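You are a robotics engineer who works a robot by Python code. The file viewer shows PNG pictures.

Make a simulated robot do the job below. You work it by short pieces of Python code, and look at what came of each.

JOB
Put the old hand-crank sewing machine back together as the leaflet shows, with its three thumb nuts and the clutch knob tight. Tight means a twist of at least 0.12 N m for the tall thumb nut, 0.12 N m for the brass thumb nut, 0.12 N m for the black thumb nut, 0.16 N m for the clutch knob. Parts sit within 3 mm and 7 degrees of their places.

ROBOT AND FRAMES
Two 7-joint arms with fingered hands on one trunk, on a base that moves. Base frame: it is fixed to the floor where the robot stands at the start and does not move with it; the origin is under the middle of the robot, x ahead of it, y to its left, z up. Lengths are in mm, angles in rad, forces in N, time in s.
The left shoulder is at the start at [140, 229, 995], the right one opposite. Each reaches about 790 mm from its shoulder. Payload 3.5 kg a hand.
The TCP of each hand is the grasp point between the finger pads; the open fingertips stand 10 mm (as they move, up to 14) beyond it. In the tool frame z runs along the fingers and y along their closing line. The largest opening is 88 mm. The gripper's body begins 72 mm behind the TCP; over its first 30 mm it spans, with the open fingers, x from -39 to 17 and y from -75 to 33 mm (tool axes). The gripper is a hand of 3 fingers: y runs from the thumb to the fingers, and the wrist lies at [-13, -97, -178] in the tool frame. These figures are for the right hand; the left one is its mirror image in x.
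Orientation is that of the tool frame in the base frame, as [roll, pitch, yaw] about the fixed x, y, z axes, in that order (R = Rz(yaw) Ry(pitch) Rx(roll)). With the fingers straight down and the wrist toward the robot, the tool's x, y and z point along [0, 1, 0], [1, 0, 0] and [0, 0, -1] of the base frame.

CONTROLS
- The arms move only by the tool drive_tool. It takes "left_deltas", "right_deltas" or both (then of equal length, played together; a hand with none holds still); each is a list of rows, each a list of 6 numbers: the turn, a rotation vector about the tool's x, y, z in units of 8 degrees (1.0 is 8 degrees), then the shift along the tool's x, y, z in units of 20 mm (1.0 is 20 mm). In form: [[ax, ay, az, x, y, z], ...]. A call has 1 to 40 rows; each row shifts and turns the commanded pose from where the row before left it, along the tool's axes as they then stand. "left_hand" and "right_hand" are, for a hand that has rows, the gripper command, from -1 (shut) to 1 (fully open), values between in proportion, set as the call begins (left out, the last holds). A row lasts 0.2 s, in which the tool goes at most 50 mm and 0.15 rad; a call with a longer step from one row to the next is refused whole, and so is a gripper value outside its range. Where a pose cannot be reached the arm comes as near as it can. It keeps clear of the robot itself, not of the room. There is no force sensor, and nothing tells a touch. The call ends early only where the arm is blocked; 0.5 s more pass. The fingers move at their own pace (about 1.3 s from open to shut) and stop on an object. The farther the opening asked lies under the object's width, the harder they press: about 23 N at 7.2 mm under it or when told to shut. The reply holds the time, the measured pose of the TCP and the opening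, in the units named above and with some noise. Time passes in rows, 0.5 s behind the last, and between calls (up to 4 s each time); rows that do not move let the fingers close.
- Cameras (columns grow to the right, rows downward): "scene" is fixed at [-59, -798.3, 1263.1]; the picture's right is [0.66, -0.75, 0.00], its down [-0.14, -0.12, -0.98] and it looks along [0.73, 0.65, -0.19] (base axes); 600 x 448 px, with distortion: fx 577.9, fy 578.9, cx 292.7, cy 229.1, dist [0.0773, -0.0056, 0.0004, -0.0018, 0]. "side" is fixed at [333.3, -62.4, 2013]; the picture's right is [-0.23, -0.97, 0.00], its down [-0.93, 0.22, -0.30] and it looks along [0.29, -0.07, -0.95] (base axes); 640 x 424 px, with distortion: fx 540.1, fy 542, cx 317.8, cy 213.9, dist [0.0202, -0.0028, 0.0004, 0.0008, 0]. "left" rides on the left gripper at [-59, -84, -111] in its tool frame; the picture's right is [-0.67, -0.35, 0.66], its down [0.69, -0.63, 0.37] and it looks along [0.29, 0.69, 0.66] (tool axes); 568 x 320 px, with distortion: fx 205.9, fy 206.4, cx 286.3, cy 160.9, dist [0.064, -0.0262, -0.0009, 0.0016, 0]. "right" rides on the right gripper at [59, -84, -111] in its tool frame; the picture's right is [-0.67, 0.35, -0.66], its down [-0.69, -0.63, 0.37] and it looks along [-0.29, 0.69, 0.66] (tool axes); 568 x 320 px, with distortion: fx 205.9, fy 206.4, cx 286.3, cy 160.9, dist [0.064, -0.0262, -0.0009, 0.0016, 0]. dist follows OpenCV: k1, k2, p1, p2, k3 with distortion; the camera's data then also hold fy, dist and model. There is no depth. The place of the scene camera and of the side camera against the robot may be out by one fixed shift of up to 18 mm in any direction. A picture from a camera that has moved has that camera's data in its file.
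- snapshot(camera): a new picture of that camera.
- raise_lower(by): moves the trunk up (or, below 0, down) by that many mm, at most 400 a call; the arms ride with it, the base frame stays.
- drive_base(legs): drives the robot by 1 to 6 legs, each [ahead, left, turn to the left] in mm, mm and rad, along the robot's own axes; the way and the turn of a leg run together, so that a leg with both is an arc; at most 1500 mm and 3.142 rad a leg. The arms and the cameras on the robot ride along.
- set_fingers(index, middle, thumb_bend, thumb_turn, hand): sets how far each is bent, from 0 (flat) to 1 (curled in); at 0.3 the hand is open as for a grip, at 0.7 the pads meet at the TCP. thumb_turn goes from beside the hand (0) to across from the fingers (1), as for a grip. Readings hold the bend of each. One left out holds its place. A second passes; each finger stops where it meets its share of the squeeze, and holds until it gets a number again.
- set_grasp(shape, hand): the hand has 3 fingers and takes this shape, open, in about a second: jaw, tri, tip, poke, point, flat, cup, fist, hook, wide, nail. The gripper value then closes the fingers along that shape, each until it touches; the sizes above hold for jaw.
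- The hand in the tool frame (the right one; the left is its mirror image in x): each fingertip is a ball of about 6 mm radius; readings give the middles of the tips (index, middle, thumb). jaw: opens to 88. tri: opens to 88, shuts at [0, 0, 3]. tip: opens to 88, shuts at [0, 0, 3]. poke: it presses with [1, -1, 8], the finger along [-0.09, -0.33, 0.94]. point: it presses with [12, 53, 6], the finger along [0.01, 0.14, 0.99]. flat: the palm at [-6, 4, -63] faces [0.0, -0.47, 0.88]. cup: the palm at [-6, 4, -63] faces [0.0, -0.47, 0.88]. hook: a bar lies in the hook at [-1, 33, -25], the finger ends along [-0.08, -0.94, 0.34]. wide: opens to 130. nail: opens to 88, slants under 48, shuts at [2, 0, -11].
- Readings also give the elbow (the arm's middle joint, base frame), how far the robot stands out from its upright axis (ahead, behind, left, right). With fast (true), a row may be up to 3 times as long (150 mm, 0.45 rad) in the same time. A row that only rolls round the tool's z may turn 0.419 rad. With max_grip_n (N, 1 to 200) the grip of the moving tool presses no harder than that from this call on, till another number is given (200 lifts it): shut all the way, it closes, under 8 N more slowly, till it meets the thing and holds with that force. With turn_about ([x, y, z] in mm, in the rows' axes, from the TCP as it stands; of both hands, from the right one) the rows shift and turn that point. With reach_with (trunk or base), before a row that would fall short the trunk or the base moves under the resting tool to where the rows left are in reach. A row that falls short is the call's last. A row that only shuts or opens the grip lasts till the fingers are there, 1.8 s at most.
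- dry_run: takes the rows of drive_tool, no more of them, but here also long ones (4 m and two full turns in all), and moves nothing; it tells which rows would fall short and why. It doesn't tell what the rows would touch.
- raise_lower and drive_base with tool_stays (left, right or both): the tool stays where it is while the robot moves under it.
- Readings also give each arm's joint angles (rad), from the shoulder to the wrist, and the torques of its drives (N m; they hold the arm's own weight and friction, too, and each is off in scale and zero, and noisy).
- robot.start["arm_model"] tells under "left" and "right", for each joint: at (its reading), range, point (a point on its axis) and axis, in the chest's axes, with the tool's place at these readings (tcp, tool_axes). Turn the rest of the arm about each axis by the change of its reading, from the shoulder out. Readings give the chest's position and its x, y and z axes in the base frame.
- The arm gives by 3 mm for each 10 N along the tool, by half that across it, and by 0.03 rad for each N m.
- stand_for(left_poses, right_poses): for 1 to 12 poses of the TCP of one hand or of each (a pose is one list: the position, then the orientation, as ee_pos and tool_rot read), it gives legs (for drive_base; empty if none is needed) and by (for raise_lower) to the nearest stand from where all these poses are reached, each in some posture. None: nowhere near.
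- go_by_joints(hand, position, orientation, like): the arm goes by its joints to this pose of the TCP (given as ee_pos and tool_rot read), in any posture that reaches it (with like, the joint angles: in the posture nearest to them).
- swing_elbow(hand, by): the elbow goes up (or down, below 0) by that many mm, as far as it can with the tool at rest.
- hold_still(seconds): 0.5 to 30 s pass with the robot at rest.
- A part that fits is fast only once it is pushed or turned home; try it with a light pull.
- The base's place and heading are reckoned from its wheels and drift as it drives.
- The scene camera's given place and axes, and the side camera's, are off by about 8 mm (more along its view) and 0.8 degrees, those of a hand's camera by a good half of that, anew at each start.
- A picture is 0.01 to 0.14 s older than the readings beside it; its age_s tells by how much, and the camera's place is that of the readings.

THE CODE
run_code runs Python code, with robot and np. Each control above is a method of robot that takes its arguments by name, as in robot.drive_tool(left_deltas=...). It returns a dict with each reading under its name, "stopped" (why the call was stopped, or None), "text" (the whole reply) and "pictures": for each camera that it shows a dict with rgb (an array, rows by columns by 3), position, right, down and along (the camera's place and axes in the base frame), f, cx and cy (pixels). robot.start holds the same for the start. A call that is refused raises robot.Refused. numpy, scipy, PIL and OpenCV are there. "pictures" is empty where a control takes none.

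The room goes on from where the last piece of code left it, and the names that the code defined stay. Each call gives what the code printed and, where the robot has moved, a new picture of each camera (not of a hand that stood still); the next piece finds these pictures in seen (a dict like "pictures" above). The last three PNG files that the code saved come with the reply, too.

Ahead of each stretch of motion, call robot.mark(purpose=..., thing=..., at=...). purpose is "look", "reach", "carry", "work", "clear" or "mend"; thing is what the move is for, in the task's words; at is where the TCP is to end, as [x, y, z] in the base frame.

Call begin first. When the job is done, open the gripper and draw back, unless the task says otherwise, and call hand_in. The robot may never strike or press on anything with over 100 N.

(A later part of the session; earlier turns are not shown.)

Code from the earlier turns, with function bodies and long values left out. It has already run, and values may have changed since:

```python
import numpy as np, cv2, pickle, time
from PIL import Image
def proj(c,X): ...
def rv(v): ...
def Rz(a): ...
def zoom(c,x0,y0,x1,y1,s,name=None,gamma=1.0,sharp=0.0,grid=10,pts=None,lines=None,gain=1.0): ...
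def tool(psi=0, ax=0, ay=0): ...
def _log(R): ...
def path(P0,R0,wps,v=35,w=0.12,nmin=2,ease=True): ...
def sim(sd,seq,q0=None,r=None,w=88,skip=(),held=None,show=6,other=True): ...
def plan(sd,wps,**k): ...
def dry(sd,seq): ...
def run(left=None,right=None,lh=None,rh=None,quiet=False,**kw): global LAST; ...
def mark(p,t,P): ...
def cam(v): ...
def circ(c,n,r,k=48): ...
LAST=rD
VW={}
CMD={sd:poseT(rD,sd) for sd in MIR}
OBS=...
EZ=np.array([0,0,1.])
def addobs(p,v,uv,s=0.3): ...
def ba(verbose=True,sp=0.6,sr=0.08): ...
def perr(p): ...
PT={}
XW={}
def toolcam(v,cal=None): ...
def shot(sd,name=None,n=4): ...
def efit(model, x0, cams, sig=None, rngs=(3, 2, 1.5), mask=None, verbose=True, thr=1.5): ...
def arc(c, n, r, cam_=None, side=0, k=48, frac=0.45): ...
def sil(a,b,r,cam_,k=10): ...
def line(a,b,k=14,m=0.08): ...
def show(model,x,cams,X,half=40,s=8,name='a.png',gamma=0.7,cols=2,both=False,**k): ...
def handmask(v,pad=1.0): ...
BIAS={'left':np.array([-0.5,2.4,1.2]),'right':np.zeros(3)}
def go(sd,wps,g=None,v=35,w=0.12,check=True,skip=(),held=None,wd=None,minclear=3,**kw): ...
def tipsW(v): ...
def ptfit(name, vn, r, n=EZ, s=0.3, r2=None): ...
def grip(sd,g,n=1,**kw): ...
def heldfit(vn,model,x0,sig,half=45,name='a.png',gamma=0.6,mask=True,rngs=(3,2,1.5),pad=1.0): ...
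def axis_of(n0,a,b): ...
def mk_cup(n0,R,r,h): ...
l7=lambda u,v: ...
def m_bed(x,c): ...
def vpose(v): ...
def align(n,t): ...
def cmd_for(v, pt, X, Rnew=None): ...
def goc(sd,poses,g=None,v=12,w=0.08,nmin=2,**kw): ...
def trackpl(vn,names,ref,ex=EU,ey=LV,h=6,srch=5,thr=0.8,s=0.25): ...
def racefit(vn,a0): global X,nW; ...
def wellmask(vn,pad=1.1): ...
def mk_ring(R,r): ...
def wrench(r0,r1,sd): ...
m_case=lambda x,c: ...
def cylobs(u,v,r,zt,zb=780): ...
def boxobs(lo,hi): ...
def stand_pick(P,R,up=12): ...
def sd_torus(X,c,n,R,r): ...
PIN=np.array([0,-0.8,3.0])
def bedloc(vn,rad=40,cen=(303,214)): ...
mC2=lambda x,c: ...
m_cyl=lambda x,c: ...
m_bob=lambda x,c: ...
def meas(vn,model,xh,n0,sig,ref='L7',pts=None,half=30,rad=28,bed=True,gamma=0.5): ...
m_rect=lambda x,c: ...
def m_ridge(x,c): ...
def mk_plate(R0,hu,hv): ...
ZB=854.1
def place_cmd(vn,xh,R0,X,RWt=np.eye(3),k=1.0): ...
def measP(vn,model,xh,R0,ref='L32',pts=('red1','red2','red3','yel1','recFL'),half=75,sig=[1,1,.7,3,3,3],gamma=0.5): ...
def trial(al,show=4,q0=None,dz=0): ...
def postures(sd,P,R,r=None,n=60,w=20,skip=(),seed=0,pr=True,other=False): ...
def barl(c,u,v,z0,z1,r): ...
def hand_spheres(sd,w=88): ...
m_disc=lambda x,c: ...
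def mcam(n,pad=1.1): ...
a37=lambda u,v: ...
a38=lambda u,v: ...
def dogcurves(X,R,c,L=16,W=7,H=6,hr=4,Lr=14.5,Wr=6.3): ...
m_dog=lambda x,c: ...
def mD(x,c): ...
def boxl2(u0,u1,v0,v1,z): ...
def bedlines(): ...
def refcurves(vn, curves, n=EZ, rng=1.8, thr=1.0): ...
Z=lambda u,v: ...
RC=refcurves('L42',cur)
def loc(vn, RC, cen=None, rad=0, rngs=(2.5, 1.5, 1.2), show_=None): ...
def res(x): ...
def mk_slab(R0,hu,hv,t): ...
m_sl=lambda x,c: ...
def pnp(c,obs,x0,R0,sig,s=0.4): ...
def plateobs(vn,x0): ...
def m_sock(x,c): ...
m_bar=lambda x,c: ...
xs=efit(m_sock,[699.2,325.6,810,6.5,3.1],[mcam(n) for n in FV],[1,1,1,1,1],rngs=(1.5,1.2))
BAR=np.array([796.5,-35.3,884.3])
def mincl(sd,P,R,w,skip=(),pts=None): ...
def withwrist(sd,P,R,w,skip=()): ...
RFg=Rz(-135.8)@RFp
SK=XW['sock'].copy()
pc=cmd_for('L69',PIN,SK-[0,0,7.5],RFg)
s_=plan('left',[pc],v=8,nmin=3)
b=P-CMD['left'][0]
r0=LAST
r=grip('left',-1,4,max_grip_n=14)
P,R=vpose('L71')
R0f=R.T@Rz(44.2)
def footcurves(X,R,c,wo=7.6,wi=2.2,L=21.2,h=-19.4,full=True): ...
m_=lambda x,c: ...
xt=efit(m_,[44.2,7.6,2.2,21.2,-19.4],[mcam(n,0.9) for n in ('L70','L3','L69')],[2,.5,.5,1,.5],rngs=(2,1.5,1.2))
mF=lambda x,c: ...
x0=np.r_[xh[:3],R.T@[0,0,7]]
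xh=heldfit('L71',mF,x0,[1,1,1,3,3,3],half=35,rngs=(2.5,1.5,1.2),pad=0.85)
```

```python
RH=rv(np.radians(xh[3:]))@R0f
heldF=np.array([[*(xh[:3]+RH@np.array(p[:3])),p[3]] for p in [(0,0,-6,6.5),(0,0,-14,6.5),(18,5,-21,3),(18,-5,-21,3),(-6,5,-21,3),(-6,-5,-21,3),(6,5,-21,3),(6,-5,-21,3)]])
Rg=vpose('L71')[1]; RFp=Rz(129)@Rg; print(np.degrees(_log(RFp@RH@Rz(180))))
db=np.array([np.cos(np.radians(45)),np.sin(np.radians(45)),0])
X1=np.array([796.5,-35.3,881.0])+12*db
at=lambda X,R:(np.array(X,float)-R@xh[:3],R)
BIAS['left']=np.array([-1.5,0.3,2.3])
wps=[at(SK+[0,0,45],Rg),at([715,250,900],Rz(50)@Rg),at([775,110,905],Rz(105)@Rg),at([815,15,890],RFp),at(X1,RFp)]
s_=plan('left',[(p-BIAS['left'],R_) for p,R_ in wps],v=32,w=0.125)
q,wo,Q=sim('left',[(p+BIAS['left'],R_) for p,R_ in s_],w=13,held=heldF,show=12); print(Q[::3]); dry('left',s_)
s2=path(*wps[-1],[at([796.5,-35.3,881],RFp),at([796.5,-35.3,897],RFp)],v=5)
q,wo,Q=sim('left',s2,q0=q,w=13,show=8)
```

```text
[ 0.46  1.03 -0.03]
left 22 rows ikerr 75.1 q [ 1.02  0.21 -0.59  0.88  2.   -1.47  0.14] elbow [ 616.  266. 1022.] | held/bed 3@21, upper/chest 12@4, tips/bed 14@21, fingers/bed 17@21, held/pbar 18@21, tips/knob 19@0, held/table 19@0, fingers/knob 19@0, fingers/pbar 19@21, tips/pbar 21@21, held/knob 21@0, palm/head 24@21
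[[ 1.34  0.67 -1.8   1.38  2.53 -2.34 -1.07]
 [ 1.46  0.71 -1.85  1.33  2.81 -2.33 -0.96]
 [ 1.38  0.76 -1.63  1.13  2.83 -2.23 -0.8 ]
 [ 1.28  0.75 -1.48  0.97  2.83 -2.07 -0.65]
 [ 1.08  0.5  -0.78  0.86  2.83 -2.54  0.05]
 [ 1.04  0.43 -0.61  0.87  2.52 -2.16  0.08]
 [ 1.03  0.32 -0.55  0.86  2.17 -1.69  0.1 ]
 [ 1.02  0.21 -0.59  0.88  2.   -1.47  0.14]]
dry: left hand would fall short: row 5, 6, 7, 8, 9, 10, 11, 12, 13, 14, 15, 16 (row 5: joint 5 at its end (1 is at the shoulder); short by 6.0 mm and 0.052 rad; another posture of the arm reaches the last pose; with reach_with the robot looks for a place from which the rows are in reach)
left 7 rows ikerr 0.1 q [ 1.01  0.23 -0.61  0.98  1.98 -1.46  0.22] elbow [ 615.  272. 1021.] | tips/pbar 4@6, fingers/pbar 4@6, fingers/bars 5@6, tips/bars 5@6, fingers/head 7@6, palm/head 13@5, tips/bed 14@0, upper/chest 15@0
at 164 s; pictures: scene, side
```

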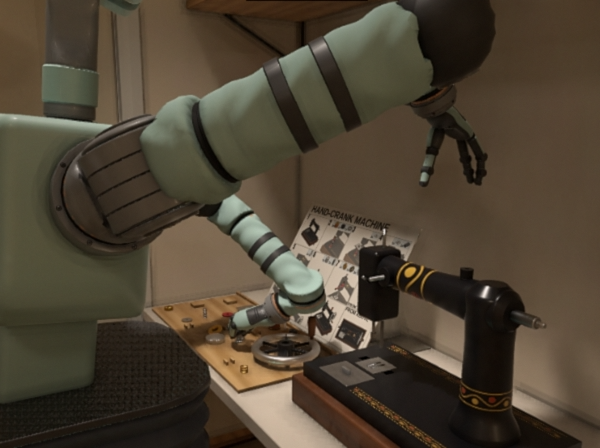

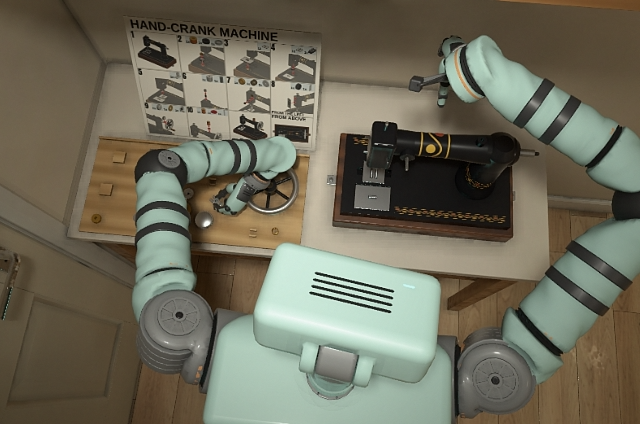

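```python
for mids in ([([690,250,900],tool(-150,0,-15)),([730,110,915],tool(-90,0,-12))],
             [([670,230,900],tool(-150,0,-22)),([710,90,915],tool(-90,0,-22))],
             [([690,250,900],tool(-150,0,-5)),([740,110,915],tool(-85,0,-15))]):
    wps=[at(SK+[0,0,40],tool(-182,1,-38))]+[at(*m) for m in mids]+[at([808,10,892],RFp),at(X1,RFp)]
    s_=plan('left',[(p-BIAS['left'],R_) for p,R_ in wps],v=32,w=0.13)
    q,wo,Q=sim('left',[(p+BIAS['left'],R_) for p,R_ in s_],w=13,held=heldF,show=8); print(Q[:,4].max(),Q[:,5].min(),Q[:,3].min()); dry('left',s_)
```

```text
left 24 rows ikerr 0.0 q [ 1.3   0.41 -1.39  0.89  2.72 -1.05 -0.18] elbow [ 652.  291. 1095.] | held/bed 3@23, upper/chest 13@3, tips/bed 14@23, fingers/bed 17@23, held/table 17@0, tips/knob 18@0, held/pbar 18@23, fingers/knob 19@0
2.7377903892202067 -2.3250403168894467 0.8879304989226767
dry: every row is in reach
left 22 rows ikerr 0.0 q [ 1.32  0.41 -1.44  0.89  2.78 -1.03 -0.21] elbow [ 653.  291. 1100.] | held/bed 3@21, upper/chest 13@3, tips/bed 14@21, fingers/bed 17@21, held/table 18@0, held/pbar 18@21, tips/knob 18@0, fingers/knob 19@0
2.7928978759205565 -2.324937363930409 0.888209215196677
dry: every row is in reach
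left 24 rows ikerr 0.0 q [ 1.29  0.41 -1.37  0.89  2.7  -1.06 -0.17] elbow [ 651.  292. 1093.] | held/bed 3@23, upper/chest 13@1, tips/bed 14@23, fingers/bed 17@23, held/table 18@0, held/pbar 18@23, tips/knob 19@0, fingers/pbar 19@23
2.717842201222426 -2.3250882005201947 0.8878096989887211
dry: every row is in reach
at 164 s; pictures: scene, side
```

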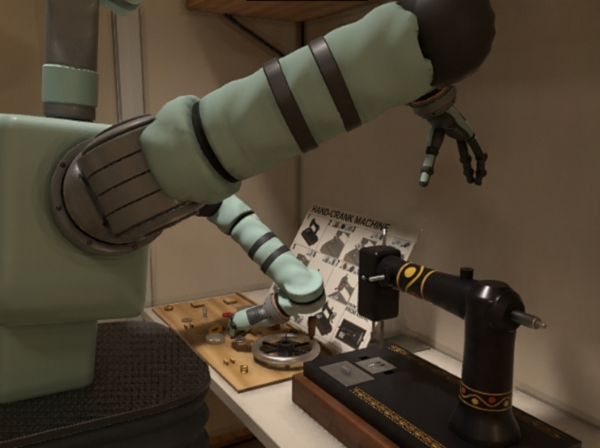

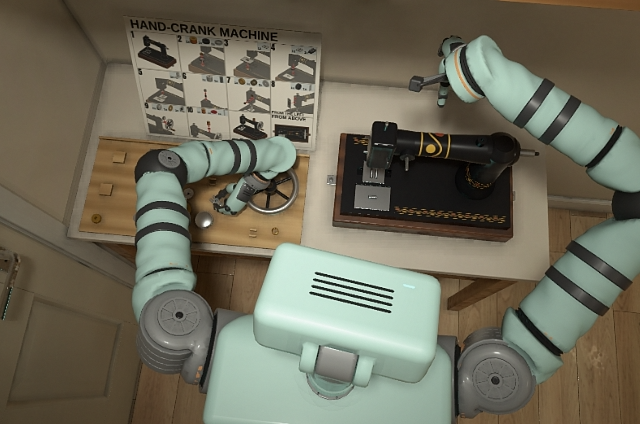

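```python
mark('carry','presser foot',[799,-33,892])
X1=np.array([796.5,-35.3,882.0])+13*db
wps=[at(SK+[0,0,40],tool(-182,1,-38)),at([690,250,900],tool(-150,0,-15)),at([730,110,915],tool(-90,0,-12)),at([808,10,893],RFp),at(X1,RFp)]
r=go('left',wps,v=30,w=0.13,wd=13,held=heldF,minclear=2)
shot('left','L72',8)
xh2=heldfit('L72',mF,xh,[1,1,1,3,3,3],half=45,rngs=(2.5,1.5,1.2),pad=0.85,gamma=0.5)
c=cam('L72')
zoom(c,0,0,568,320,3,'b.png',0.5,grid=50,lines=[proj(c,l) for l in m_bar(np.r_[BAR,2.7],c)+RC[:4]+[boxl2(761.4,812.7,-61.5,-10.2,ZB)]]);
```

```text
left 24 rows ikerr 0.0 q [ 1.3   0.41 -1.39  0.89  2.72 -1.05 -0.18] elbow [ 652.  292. 1096.] | held/bed 4@23, upper/chest 13@3, tips/bed 15@23, held/table 16@0
NOTE ["left joints allow a turn about the tool's z of: [0.349, -1.92]"]
left P [807.9 -25.4 879.6] err [-1.2  0.8  4.6] rot [ 0.1 -0.1  0.1] w 10.2 q [ 1.2   0.41 -1.16  0.95  2.46 -1.12 -0.03] elb [ 643.  302. 1073.] stop None
L72 ee-cmd [-1.2  0.8  4.6] cam-cmd [-2.3  3.   3.8] rot [ 0.06 -0.04  0.23]
fit [-5.   -0.47 -2.65  0.81  2.35 -4.28] +- [0.37 0.46 0.74 0.93 0.9  1.67] n 89 med px 0.19
at 170 s; pictures: scene, left, side, a.png, b.png
```

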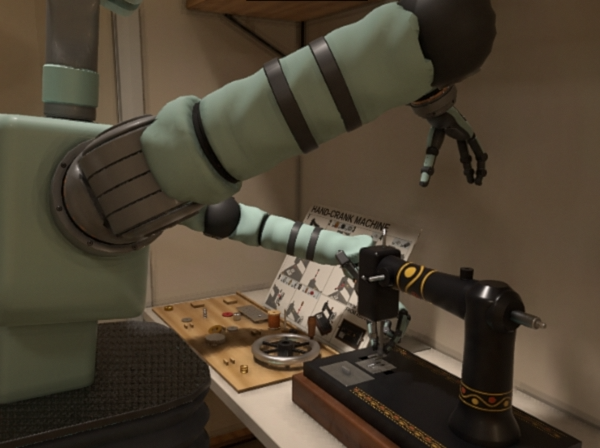

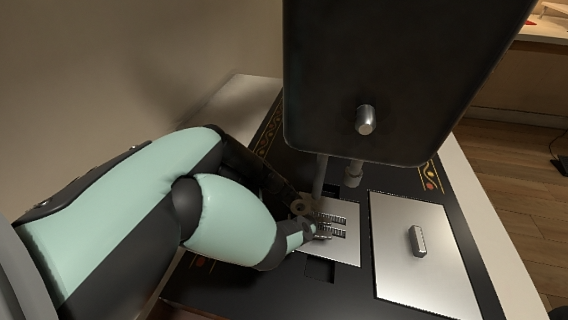

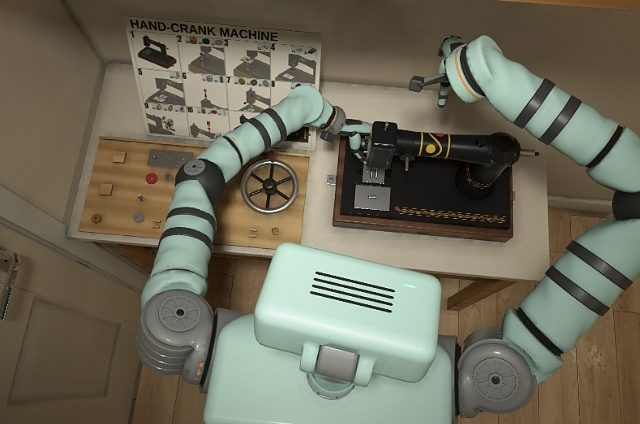

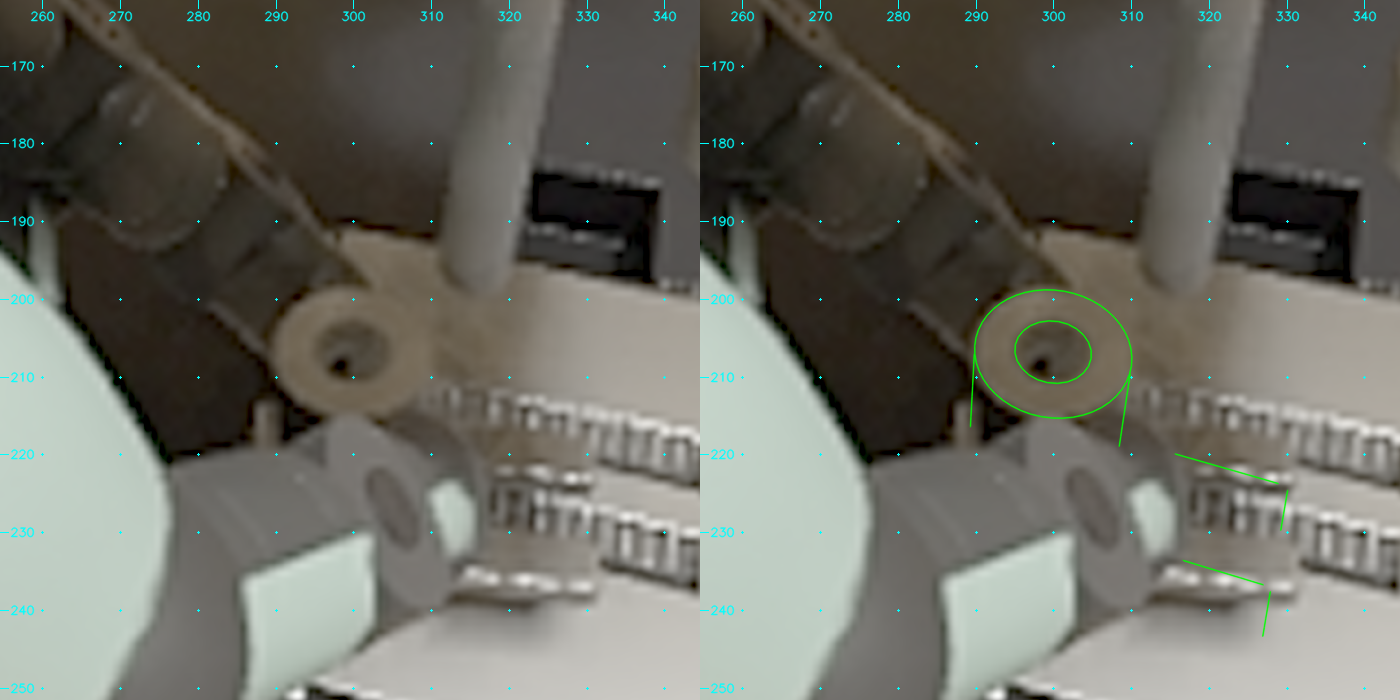

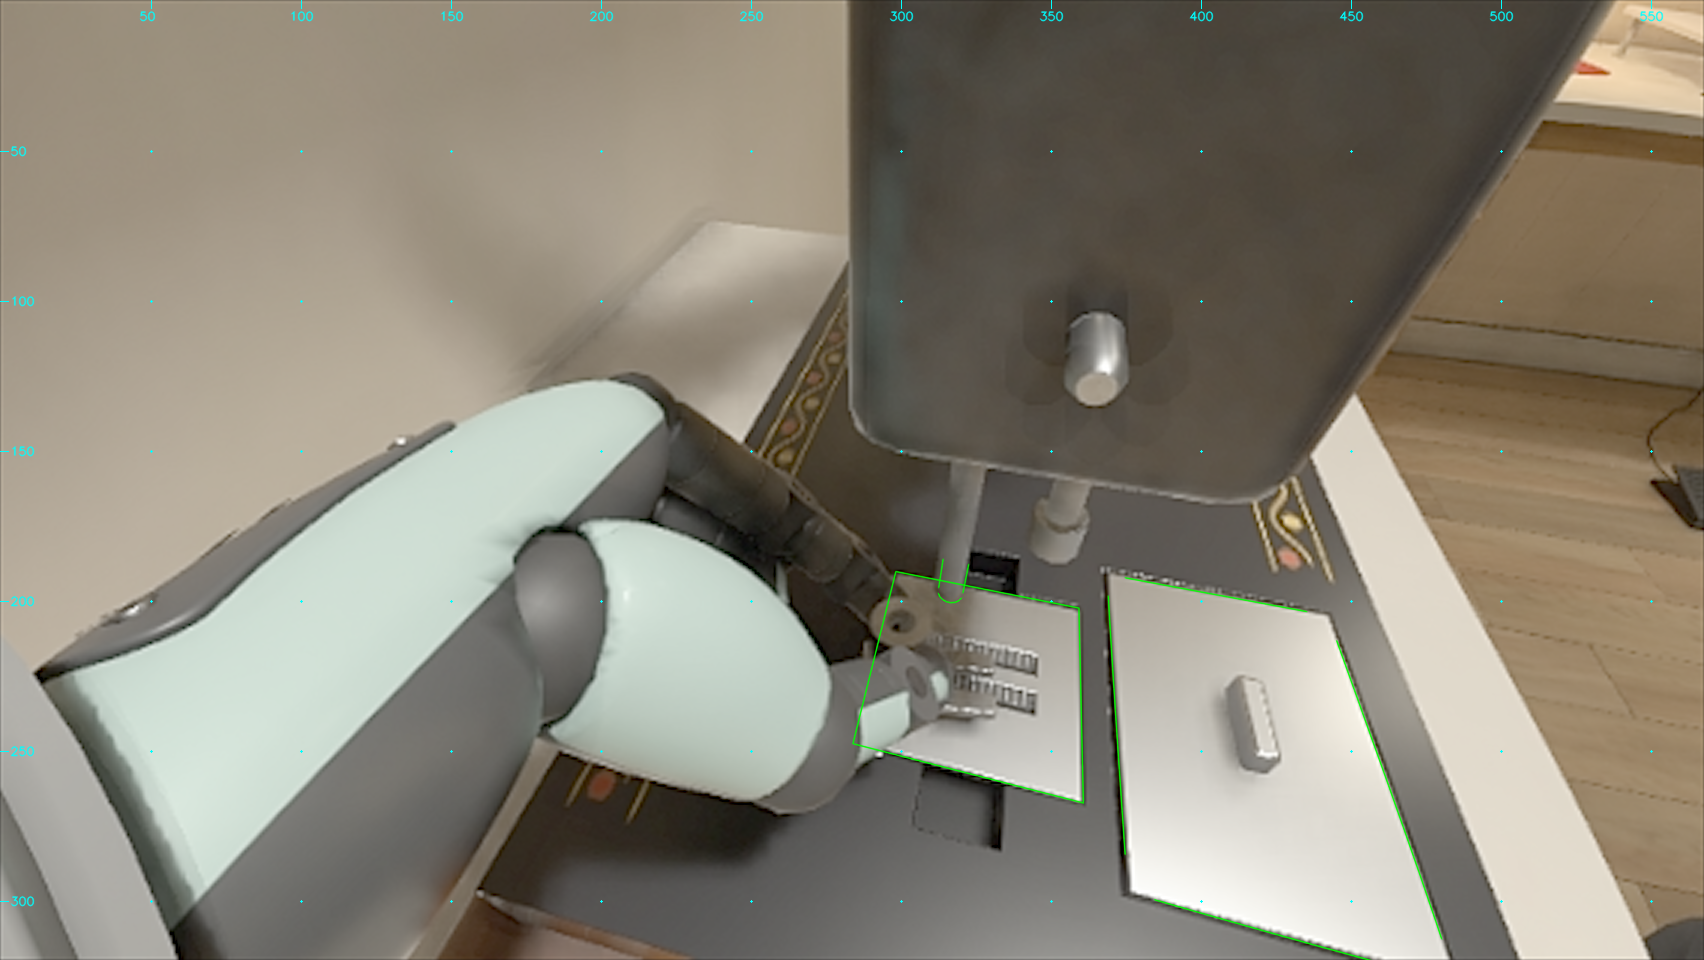

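```python
for k,uv,s in [('red1',(429.5,185.7),.4),('yel1',(430.3,173.8),.4),('recFR',(443.3,204.0),.8),('recBL',(373.8,298.0),.8)]: addobs(k,'L72',np.array(uv),s)
ba(False); print(VW['L72']['dP']); 
for k in ('red1','yel1','recFR','recBL'): print(k,proj(cam('L72'),XW[k])-PT[k]['L72'][0])
m_bar=lambda x,c:[arc(x[:3],EZ,x[3]-0.3,c,1,frac=0.3,k=16)]+sil(x[:3]+[0,0,1],x[:3]+[0,0,c.get('len',14)],x[3],c,14)
cs_=[]
for n,l in [('L72',32),('L68',14),('L32',45),('L36',45),('L28',45),('C4',55)]:
    c=mcam(n,0.9); c['len']=l; cs_.append(c)
xb=efit(m_bar,[796.5,-35.3,884.5,2.8],cs_,[1,1,1,.3],rngs=(2,1.5,1.2),thr=0.8)
show(m_bar,xb,cs_,xb[:3]+[0,0,8],25,12,'a.png',0.45,cols=3)
Image.fromarray(np.hstack([zoom(toolcam('L71'),280,192,340,248,13,None,0.6,sharp=1),zoom(toolcam('L72'),280,192,340,248,13,None,0.5,sharp=1)])).save('b.png')
```

```text
[-0.2   0.17 -0.25]
red1 [-0.08  0.22]
yel1 [ 0.31 -0.12]
recFR [-1.17  1.13]
recBL [ 0.11 -0.35]
fit [796.8  -35.32 883.91   2.87] +- [0.11 0.08 0.2  0.07] n 211 med px 0.17
at 170 s; pictures: a.png, b.png
```

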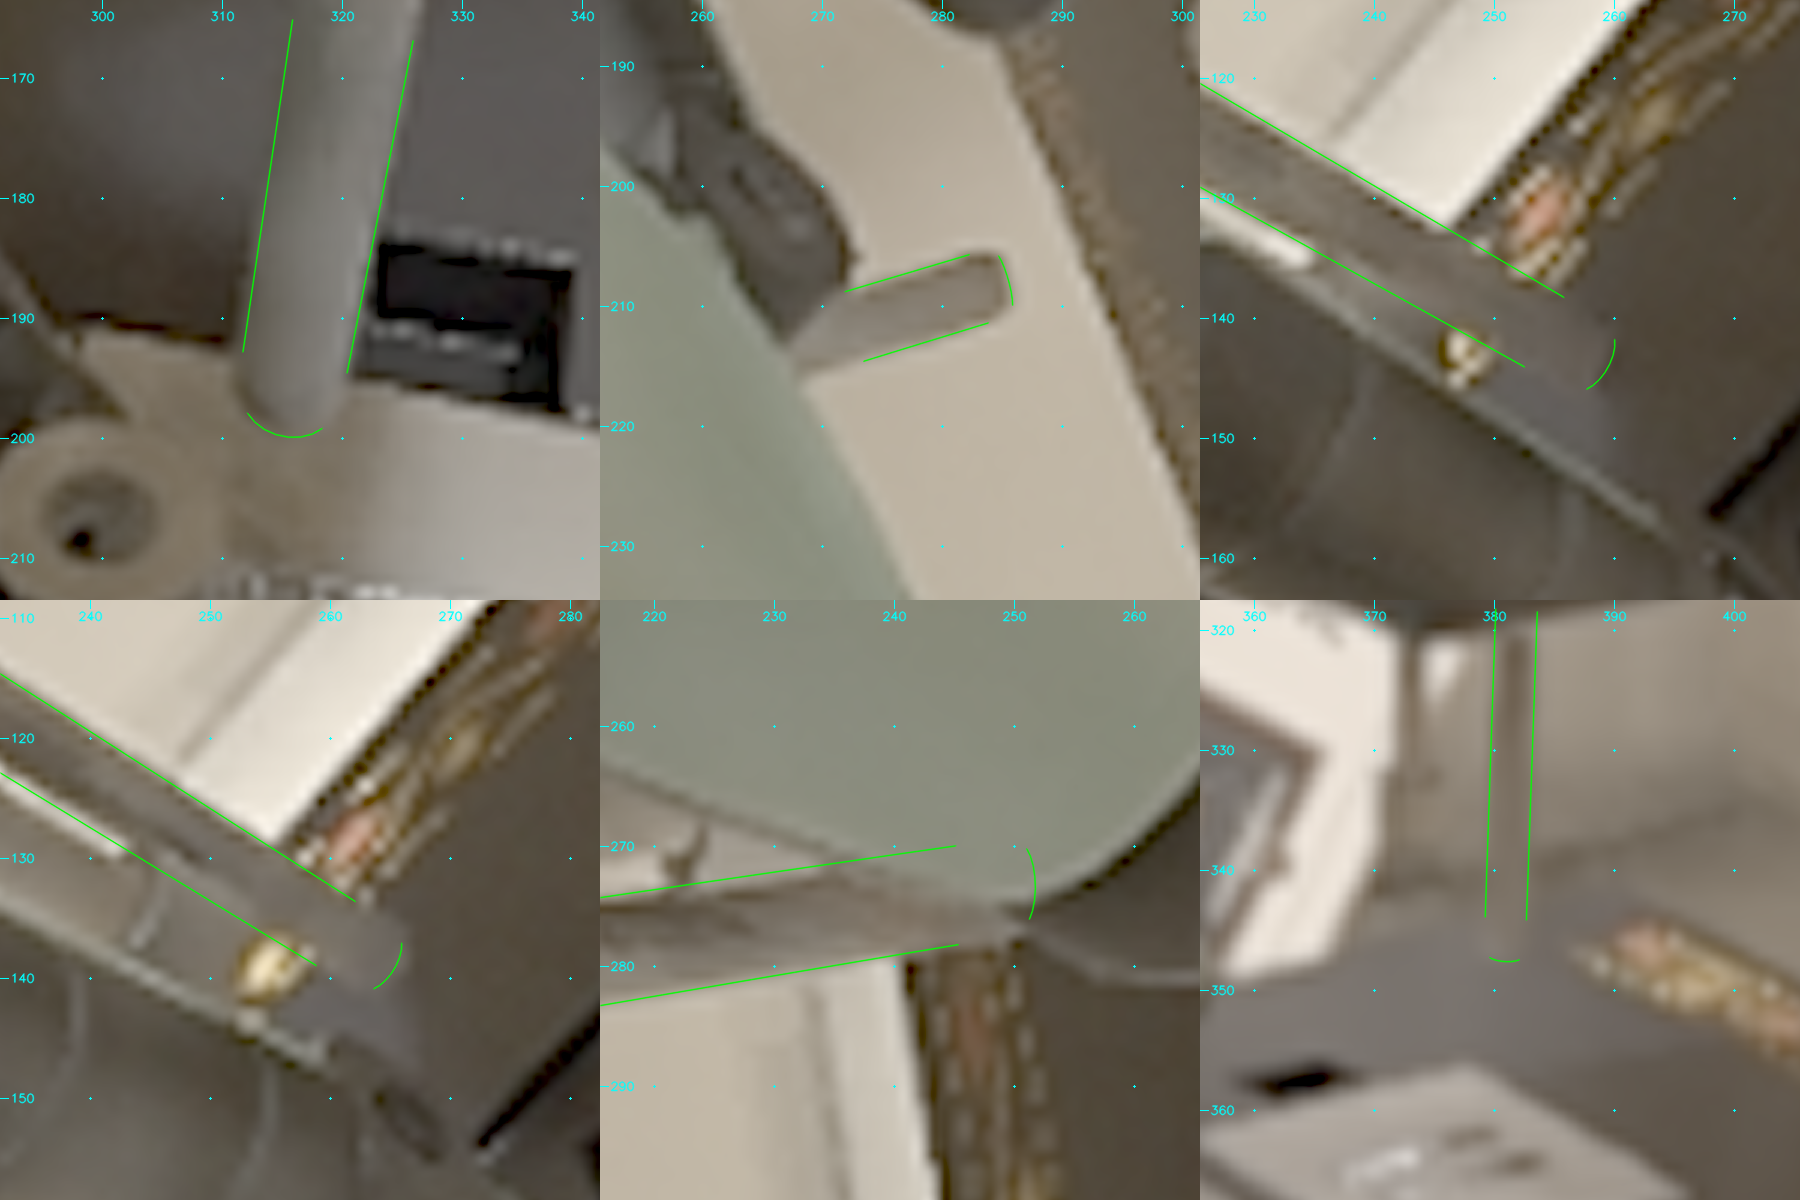

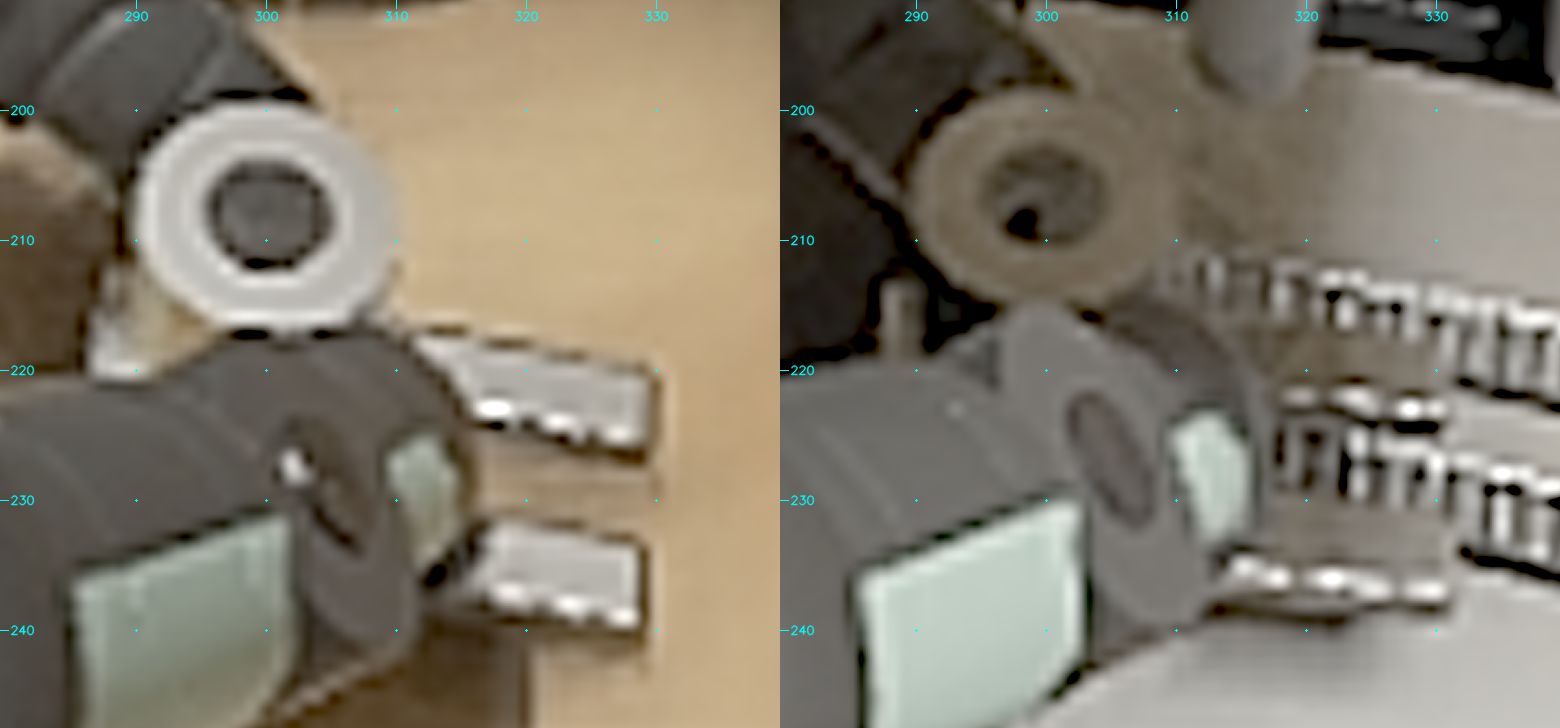

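```python
BAR=xb[:3].copy()
def footfit(vn,x0,toes,sig=[1,1,1,6,6,6],extra=()):
    c=toolcam(vn); c['mask']=handmask(vn,0.8)
    m=lambda x,c:[circ(x[:3],(rv(np.radians(x[3:6]))@R0f)[:,2],r_,k) for r_,k in ((6.48,48),(3.16,24))]
    x=efit(m,x0,[c],[.7,.7,.7,.1,.1,.1],rngs=(2.5,1.5,1.2),verbose=False); uv=proj(c,x[:3]); print('centre px',uv,x[:3])
    obs=[((0,0,0),uv)]*3+[((21.28,b,-19.79),t) for b,t in zip((7.68,2.63,-2.63,-7.68),toes) if t is not None]+list(extra)
    x=pnp(c,obs,x0,R0f,sig,0.3); P,R=vpose(vn); RW=R@rv(np.radians(x[3:]))@R0f
    print('socket',P+R@x[:3],'axis',RW[:,2],'toe yaw',np.degrees(np.arctan2(RW[1,0],RW[0,0]))); return x
x71=footfit('L71',xh,[(329.8,220.7),(329.3,226.6),(329.0,233.8),(328.6,240.2)],[.5,.5,.5,6,6,6])
x72=footfit('L72',x71,[(331.2,217.7),(331.0,223.5),(331.0,231.0),(331.0,237.6)],[.5,.5,.5,6,6,6])
c=toolcam('L72'); zoom(c,280,192,340,248,13,'a.png',0.5,lines=[proj(c,l) for l in mF(x72,c)]);
print(LAST['left_fingertips'])
```

```text
centre px [300.11 208.06] [-4.48 -1.07 -2.22]
pnp [-4.44 -0.98 -2.12 -5.51  0.06 -6.59] +- [0.22 0.27 0.4  0.49 0.66 1.21] rms px 0.21
socket [699.47 325.71 809.31] axis [-0.01  0.01  1.  ] toe yaw 52.7627386893089
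centre px [299.83 206.63] [-4.83 -0.22 -2.36]
pnp [-4.75 -0.13 -2.2  -5.01 -2.85 -9.77] +- [0.25 0.32 0.45 0.55 0.69 1.24] rms px 0.14
socket [805.58 -25.2  883.84] axis [ 0.07 -0.02  1.  ] toe yaw -175.96068503869427
[[-1.7, 8.0, 2.9], [6.4, -2.6, -48.8], [-0.7, -10.8, 2.1]]
at 170 s; pictures: a.png
```

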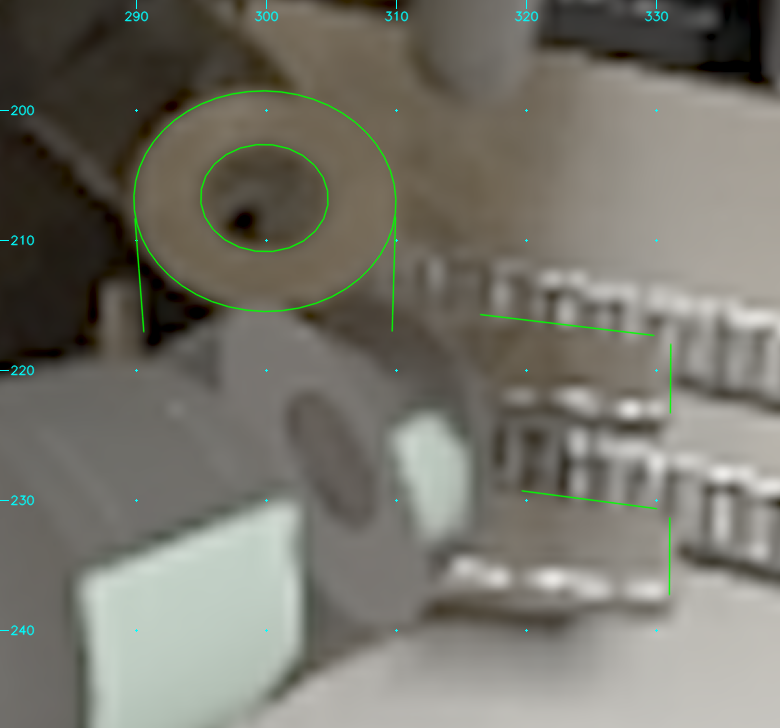

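```python
xh=x72.copy()
pc=place_cmd('L72',xh,R0f,[BAR[0],BAR[1],881.8],Rz(180))
P,R=vpose('L72'); b=P-CMD['left'][0]
P0,R0_=CMD['left']
s_=path(P0,R0_,[((P0+pc[0])/2+[0.7,0.7,-1],rv(0.6*_log(pc[1]@R0_.T))@R0_),pc],v=5,w=0.05,nmin=4)
sim('left',[(p+b,R_) for p,R_ in s_]+[(pc[0]+b+[0,0,15],pc[1])],w=13,held=heldF[2:],show=8); dry('left',s_)
r0=LAST; r=run(left=s_)
shot('left','L73',8); print(wrench(r0,r,'left'))
c=mcam('L73',0.9); c['len']=32
x=efit(lambda x,c:m_bar(np.r_[x,xb[3]],c)[1:]+[L+x-BAR for L in RC[:4]],BAR,[c],[2,2,2],rngs=(3,2,1.5),thr=0.8); VW['L73']['dP']=BAR-x
c=cam('L73'); c['len']=32; tc=toolcam('L73')
P,R=vpose('L73'); print('socket',P+R@xh[:3])
Image.fromarray(np.hstack([zoom(c,275,180,340,248,12,None,0.5,sharp=1),zoom(c,275,180,340,248,12,None,0.5,lines=[proj(tc,l) for l in mF(xh,tc)]+[(proj(c,l),(255,0,0)) for l in m_bar(xb,c)])])).save('a.png')
```

```text
left 5 rows ikerr 0.0 q [ 1.22  0.4  -1.14  0.97  2.45 -1.14 -0.08] elbow [ 645.  296. 1077.] | held/bed 3@3, tips/pbar 5@4, fingers/pbar 5@4, fingers/bars 7@4, tips/bars 7@4, fingers/head 7@4, palm/head 11@4, upper/chest 14@4
dry: every row is in reach
NOTE ["left joints allow a turn about the tool's z of: [0.349, -2.094]"]
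left P [799.3 -35.5 876. ] err [-1.4  1.   3. ] rot [ 0.2 -0.1  0.1] w 10.2 q [ 1.19  0.39 -1.14  0.96  2.43 -1.12 -0.11] elb [ 637.  293. 1070.] stop None
L73 ee-cmd [-1.4  1.   3. ] cam-cmd [-1.5  2.9  3.1] rot [ 0.04 -0.24  0.12]
[-0.01  0.64  0.12]
fit [796.97 -34.78 883.58] +- [0.13 0.25 0.25] n 95 med px 0.25
socket [797.09 -36.   881.19]
at 171 s; pictures: scene, left, side, a.png
```

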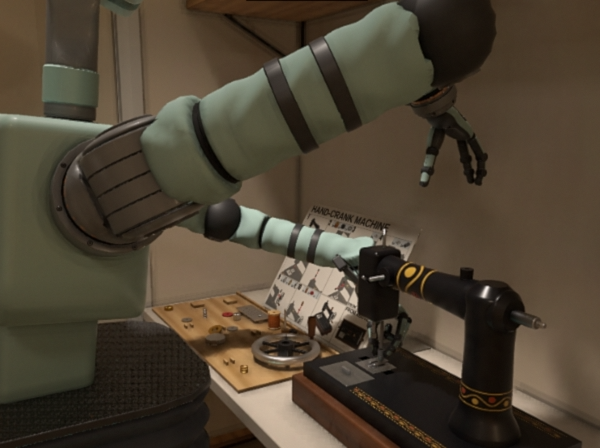

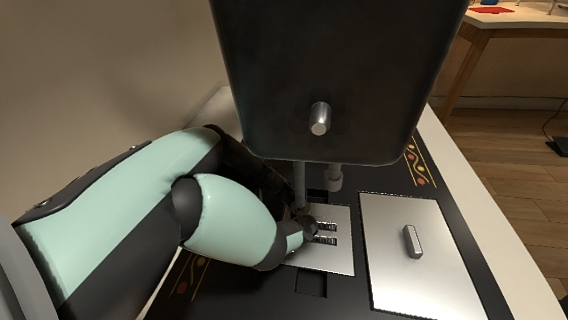

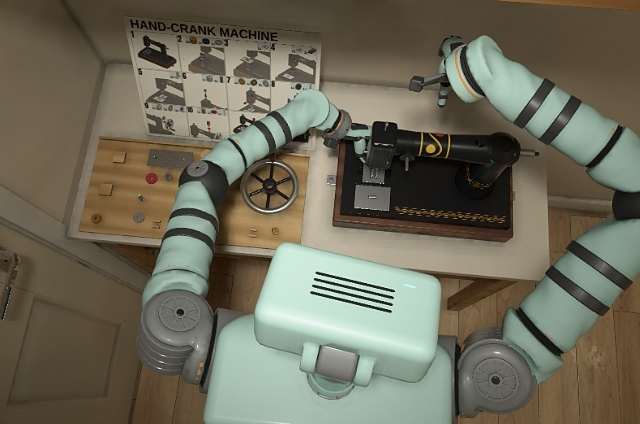

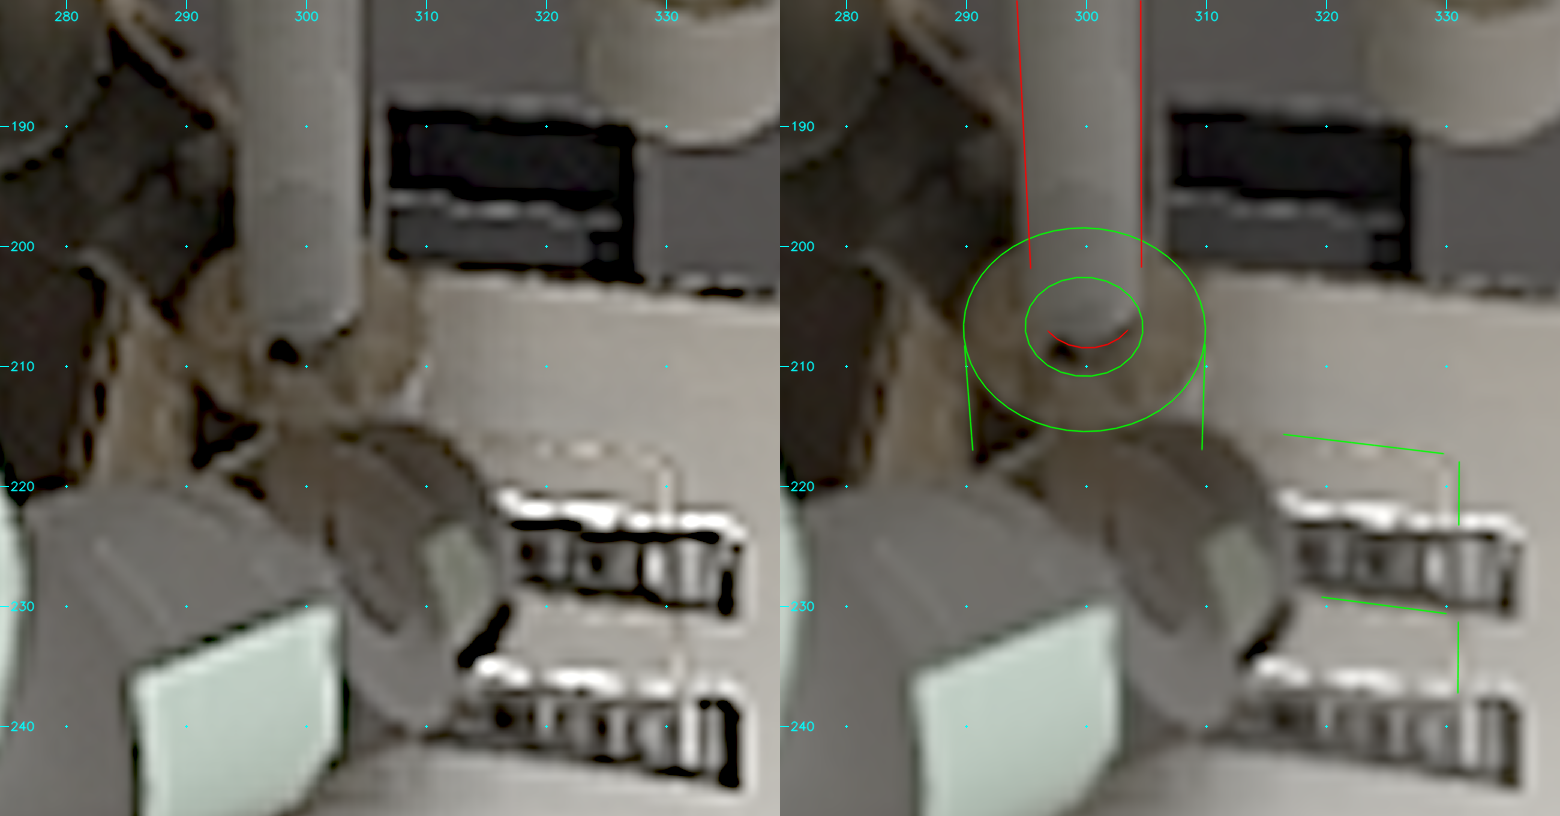

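```python
mark('work','presser foot',[799,-35,892])
def barloc(vn,ln=32):
    c=mcam(vn,0.9); c['len']=ln
    x=efit(lambda x,c:sil(x+[0,0,13],x+[0,0,ln],xb[3],c,14)+[L+x-BAR for L in RC[:4]],BAR,[c],[2,2,2],rngs=(3,2,1.5),thr=0.8); VW[vn]['dP']=VW[vn].get('dP',0)+BAR-x
def footshow(vn):
    c=cam(vn); c['len']=32; tc=toolcam(vn); P,R=vpose(vn); print('socket',P+R@xh[:3])
    Image.fromarray(np.hstack([zoom(c,275,180,340,248,12,None,0.5,sharp=1),zoom(c,275,180,340,248,12,None,0.5,lines=[proj(tc,l) for l in mF(xh,tc)]+[(proj(c,l),(255,0,0)) for l in m_bar(xb,c)])])).save('a.png')
P0,R0_=CMD['left']; r0=LAST
r=run(left=[(P0+[-0.2,0.6,0.8],R0_),(P0+[-0.2,0.6,2.6],R0_),(P0+[-0.2,0.6,4.6],R0_)])
shot('left','L74',8); print(wrench(r0,r,'left'),r['left_fingertips']); barloc('L74'); footshow('L74')
```

```text
NOTE ["left joints allow a turn about the tool's z of: [0.349, -2.094]"]
left P [797.4 -34.6 880.2] err [-3.1  1.4  2.6] rot [ 0.2 -0.1  0.1] w 10.0 q [ 1.2   0.4  -1.14  0.98  2.42 -1.11 -0.09] elb [ 643.  301. 1072.] stop None
L74 ee-cmd [-3.1  1.4  2.6] cam-cmd [-2.3  0.7  1. ] rot [ 0.08 -0.07  0.18]
[ 0.52  0.55 -0.25] [[-1.7, 8.0, 2.9], [6.4, -2.6, -48.8], [0.6, -11.1, 1.7]]
fit [796.16 -35.2  883.8 ] +- [0.11 0.28 0.23] n 96 med px 0.14
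socket [796.47 -35.88 884.32]
at 173 s; pictures: scene, left, side, a.png
```

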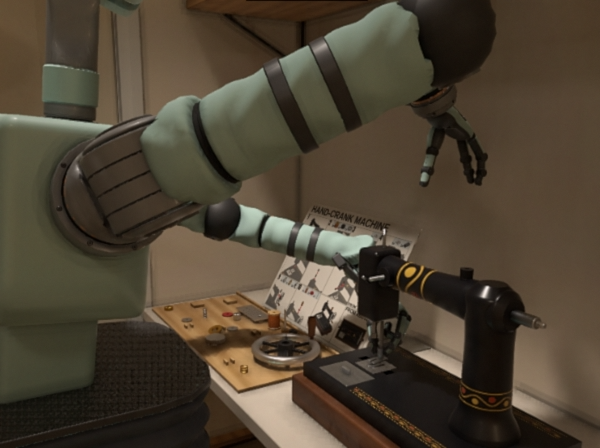

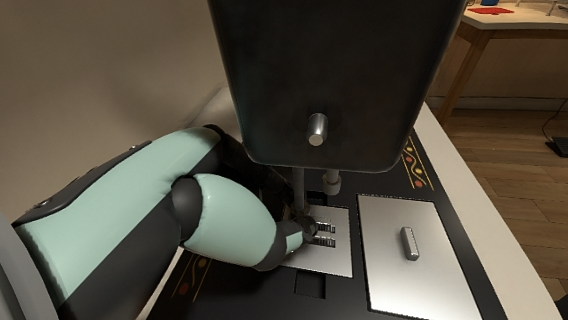

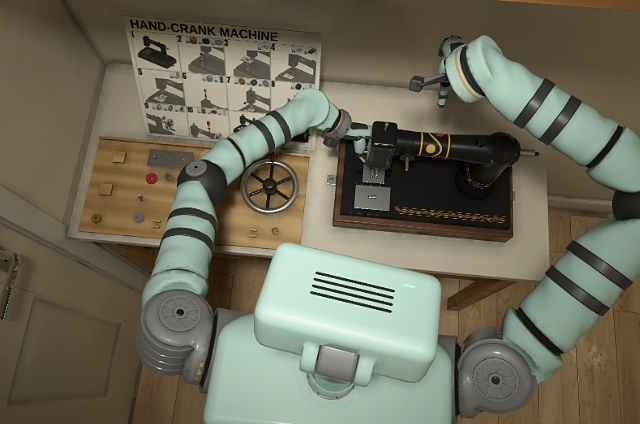

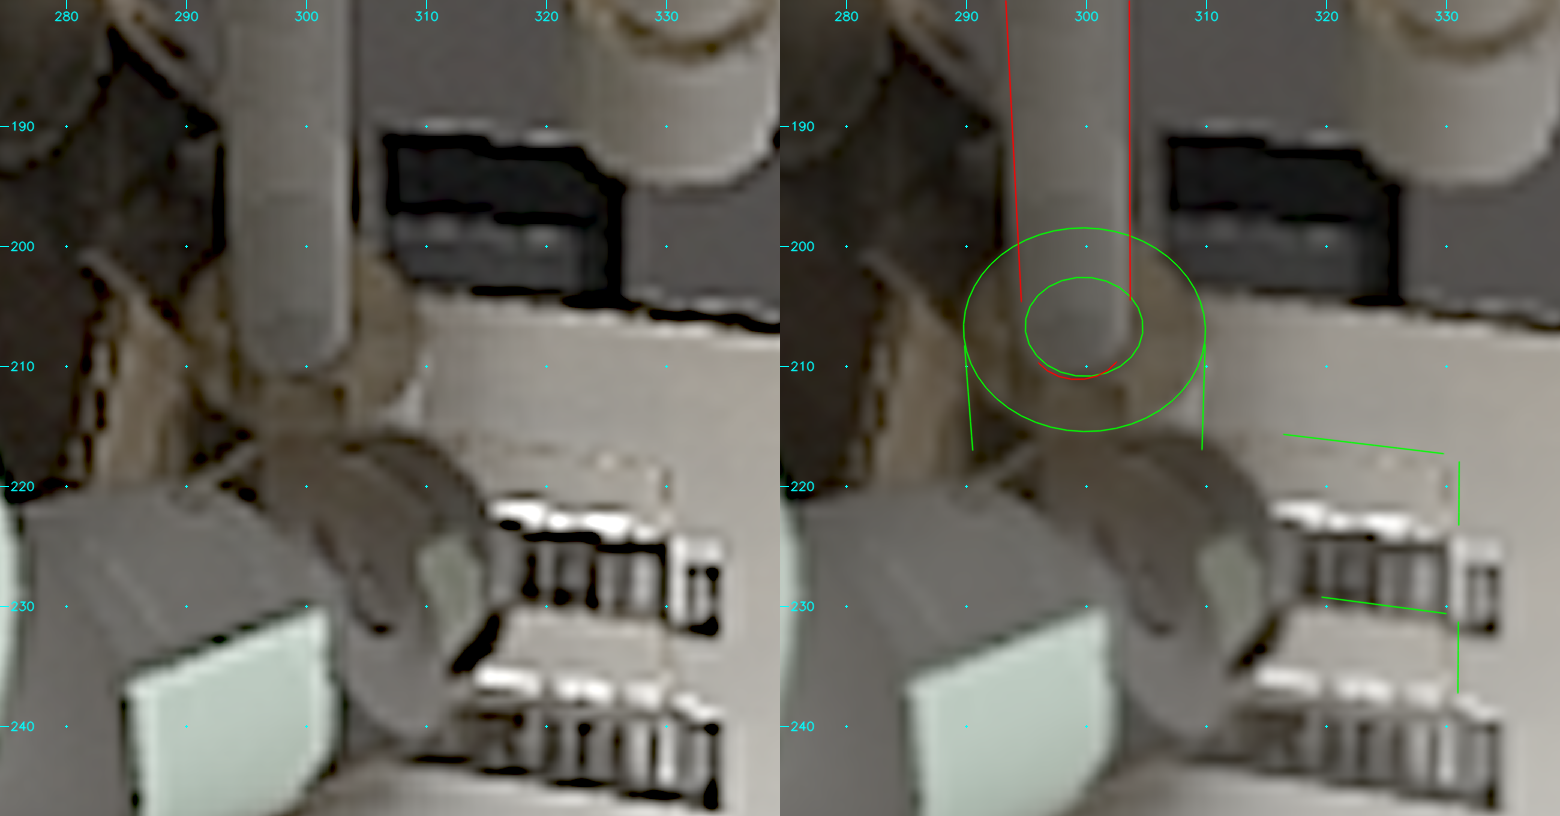

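```python
P0,R0_=CMD['left']
r=run(left=[(P0+[0.3,0.4,2],R0_),(P0+[0.3,0.4,4.2],R0_)])
shot('left','L75',8); print(wrench(r0,r,'left'),r['left_fingertips']); barloc('L75'); footshow('L75')
```

```text
NOTE ["left joints allow a turn about the tool's z of: [0.349, -2.094]"]
left P [798.3 -35.7 884.4] err [-2.4 -0.2  2.6] rot [ 0.2 -0.1  0.1] w 10.0 q [ 1.2   0.41 -1.14  1.    2.42 -1.11 -0.08] elb [ 647.  301. 1073.] stop None
L75 ee-cmd [-2.4 -0.2  2.6] cam-cmd [-2.3 -0.   1.8] rot [ 0.15 -0.32  0.15]
[-0.02 -0.29 -0.22] [[-1.7, 8.0, 2.9], [6.4, -2.6, -48.8], [0.6, -11.1, 1.7]]
fit [796.06 -36.41 882.1 ] +- [0.18 0.25 0.35] n 88 med px 0.15
socket [797.18 -35.42 890.59]
at 173 s; pictures: scene, left, side, a.png
```

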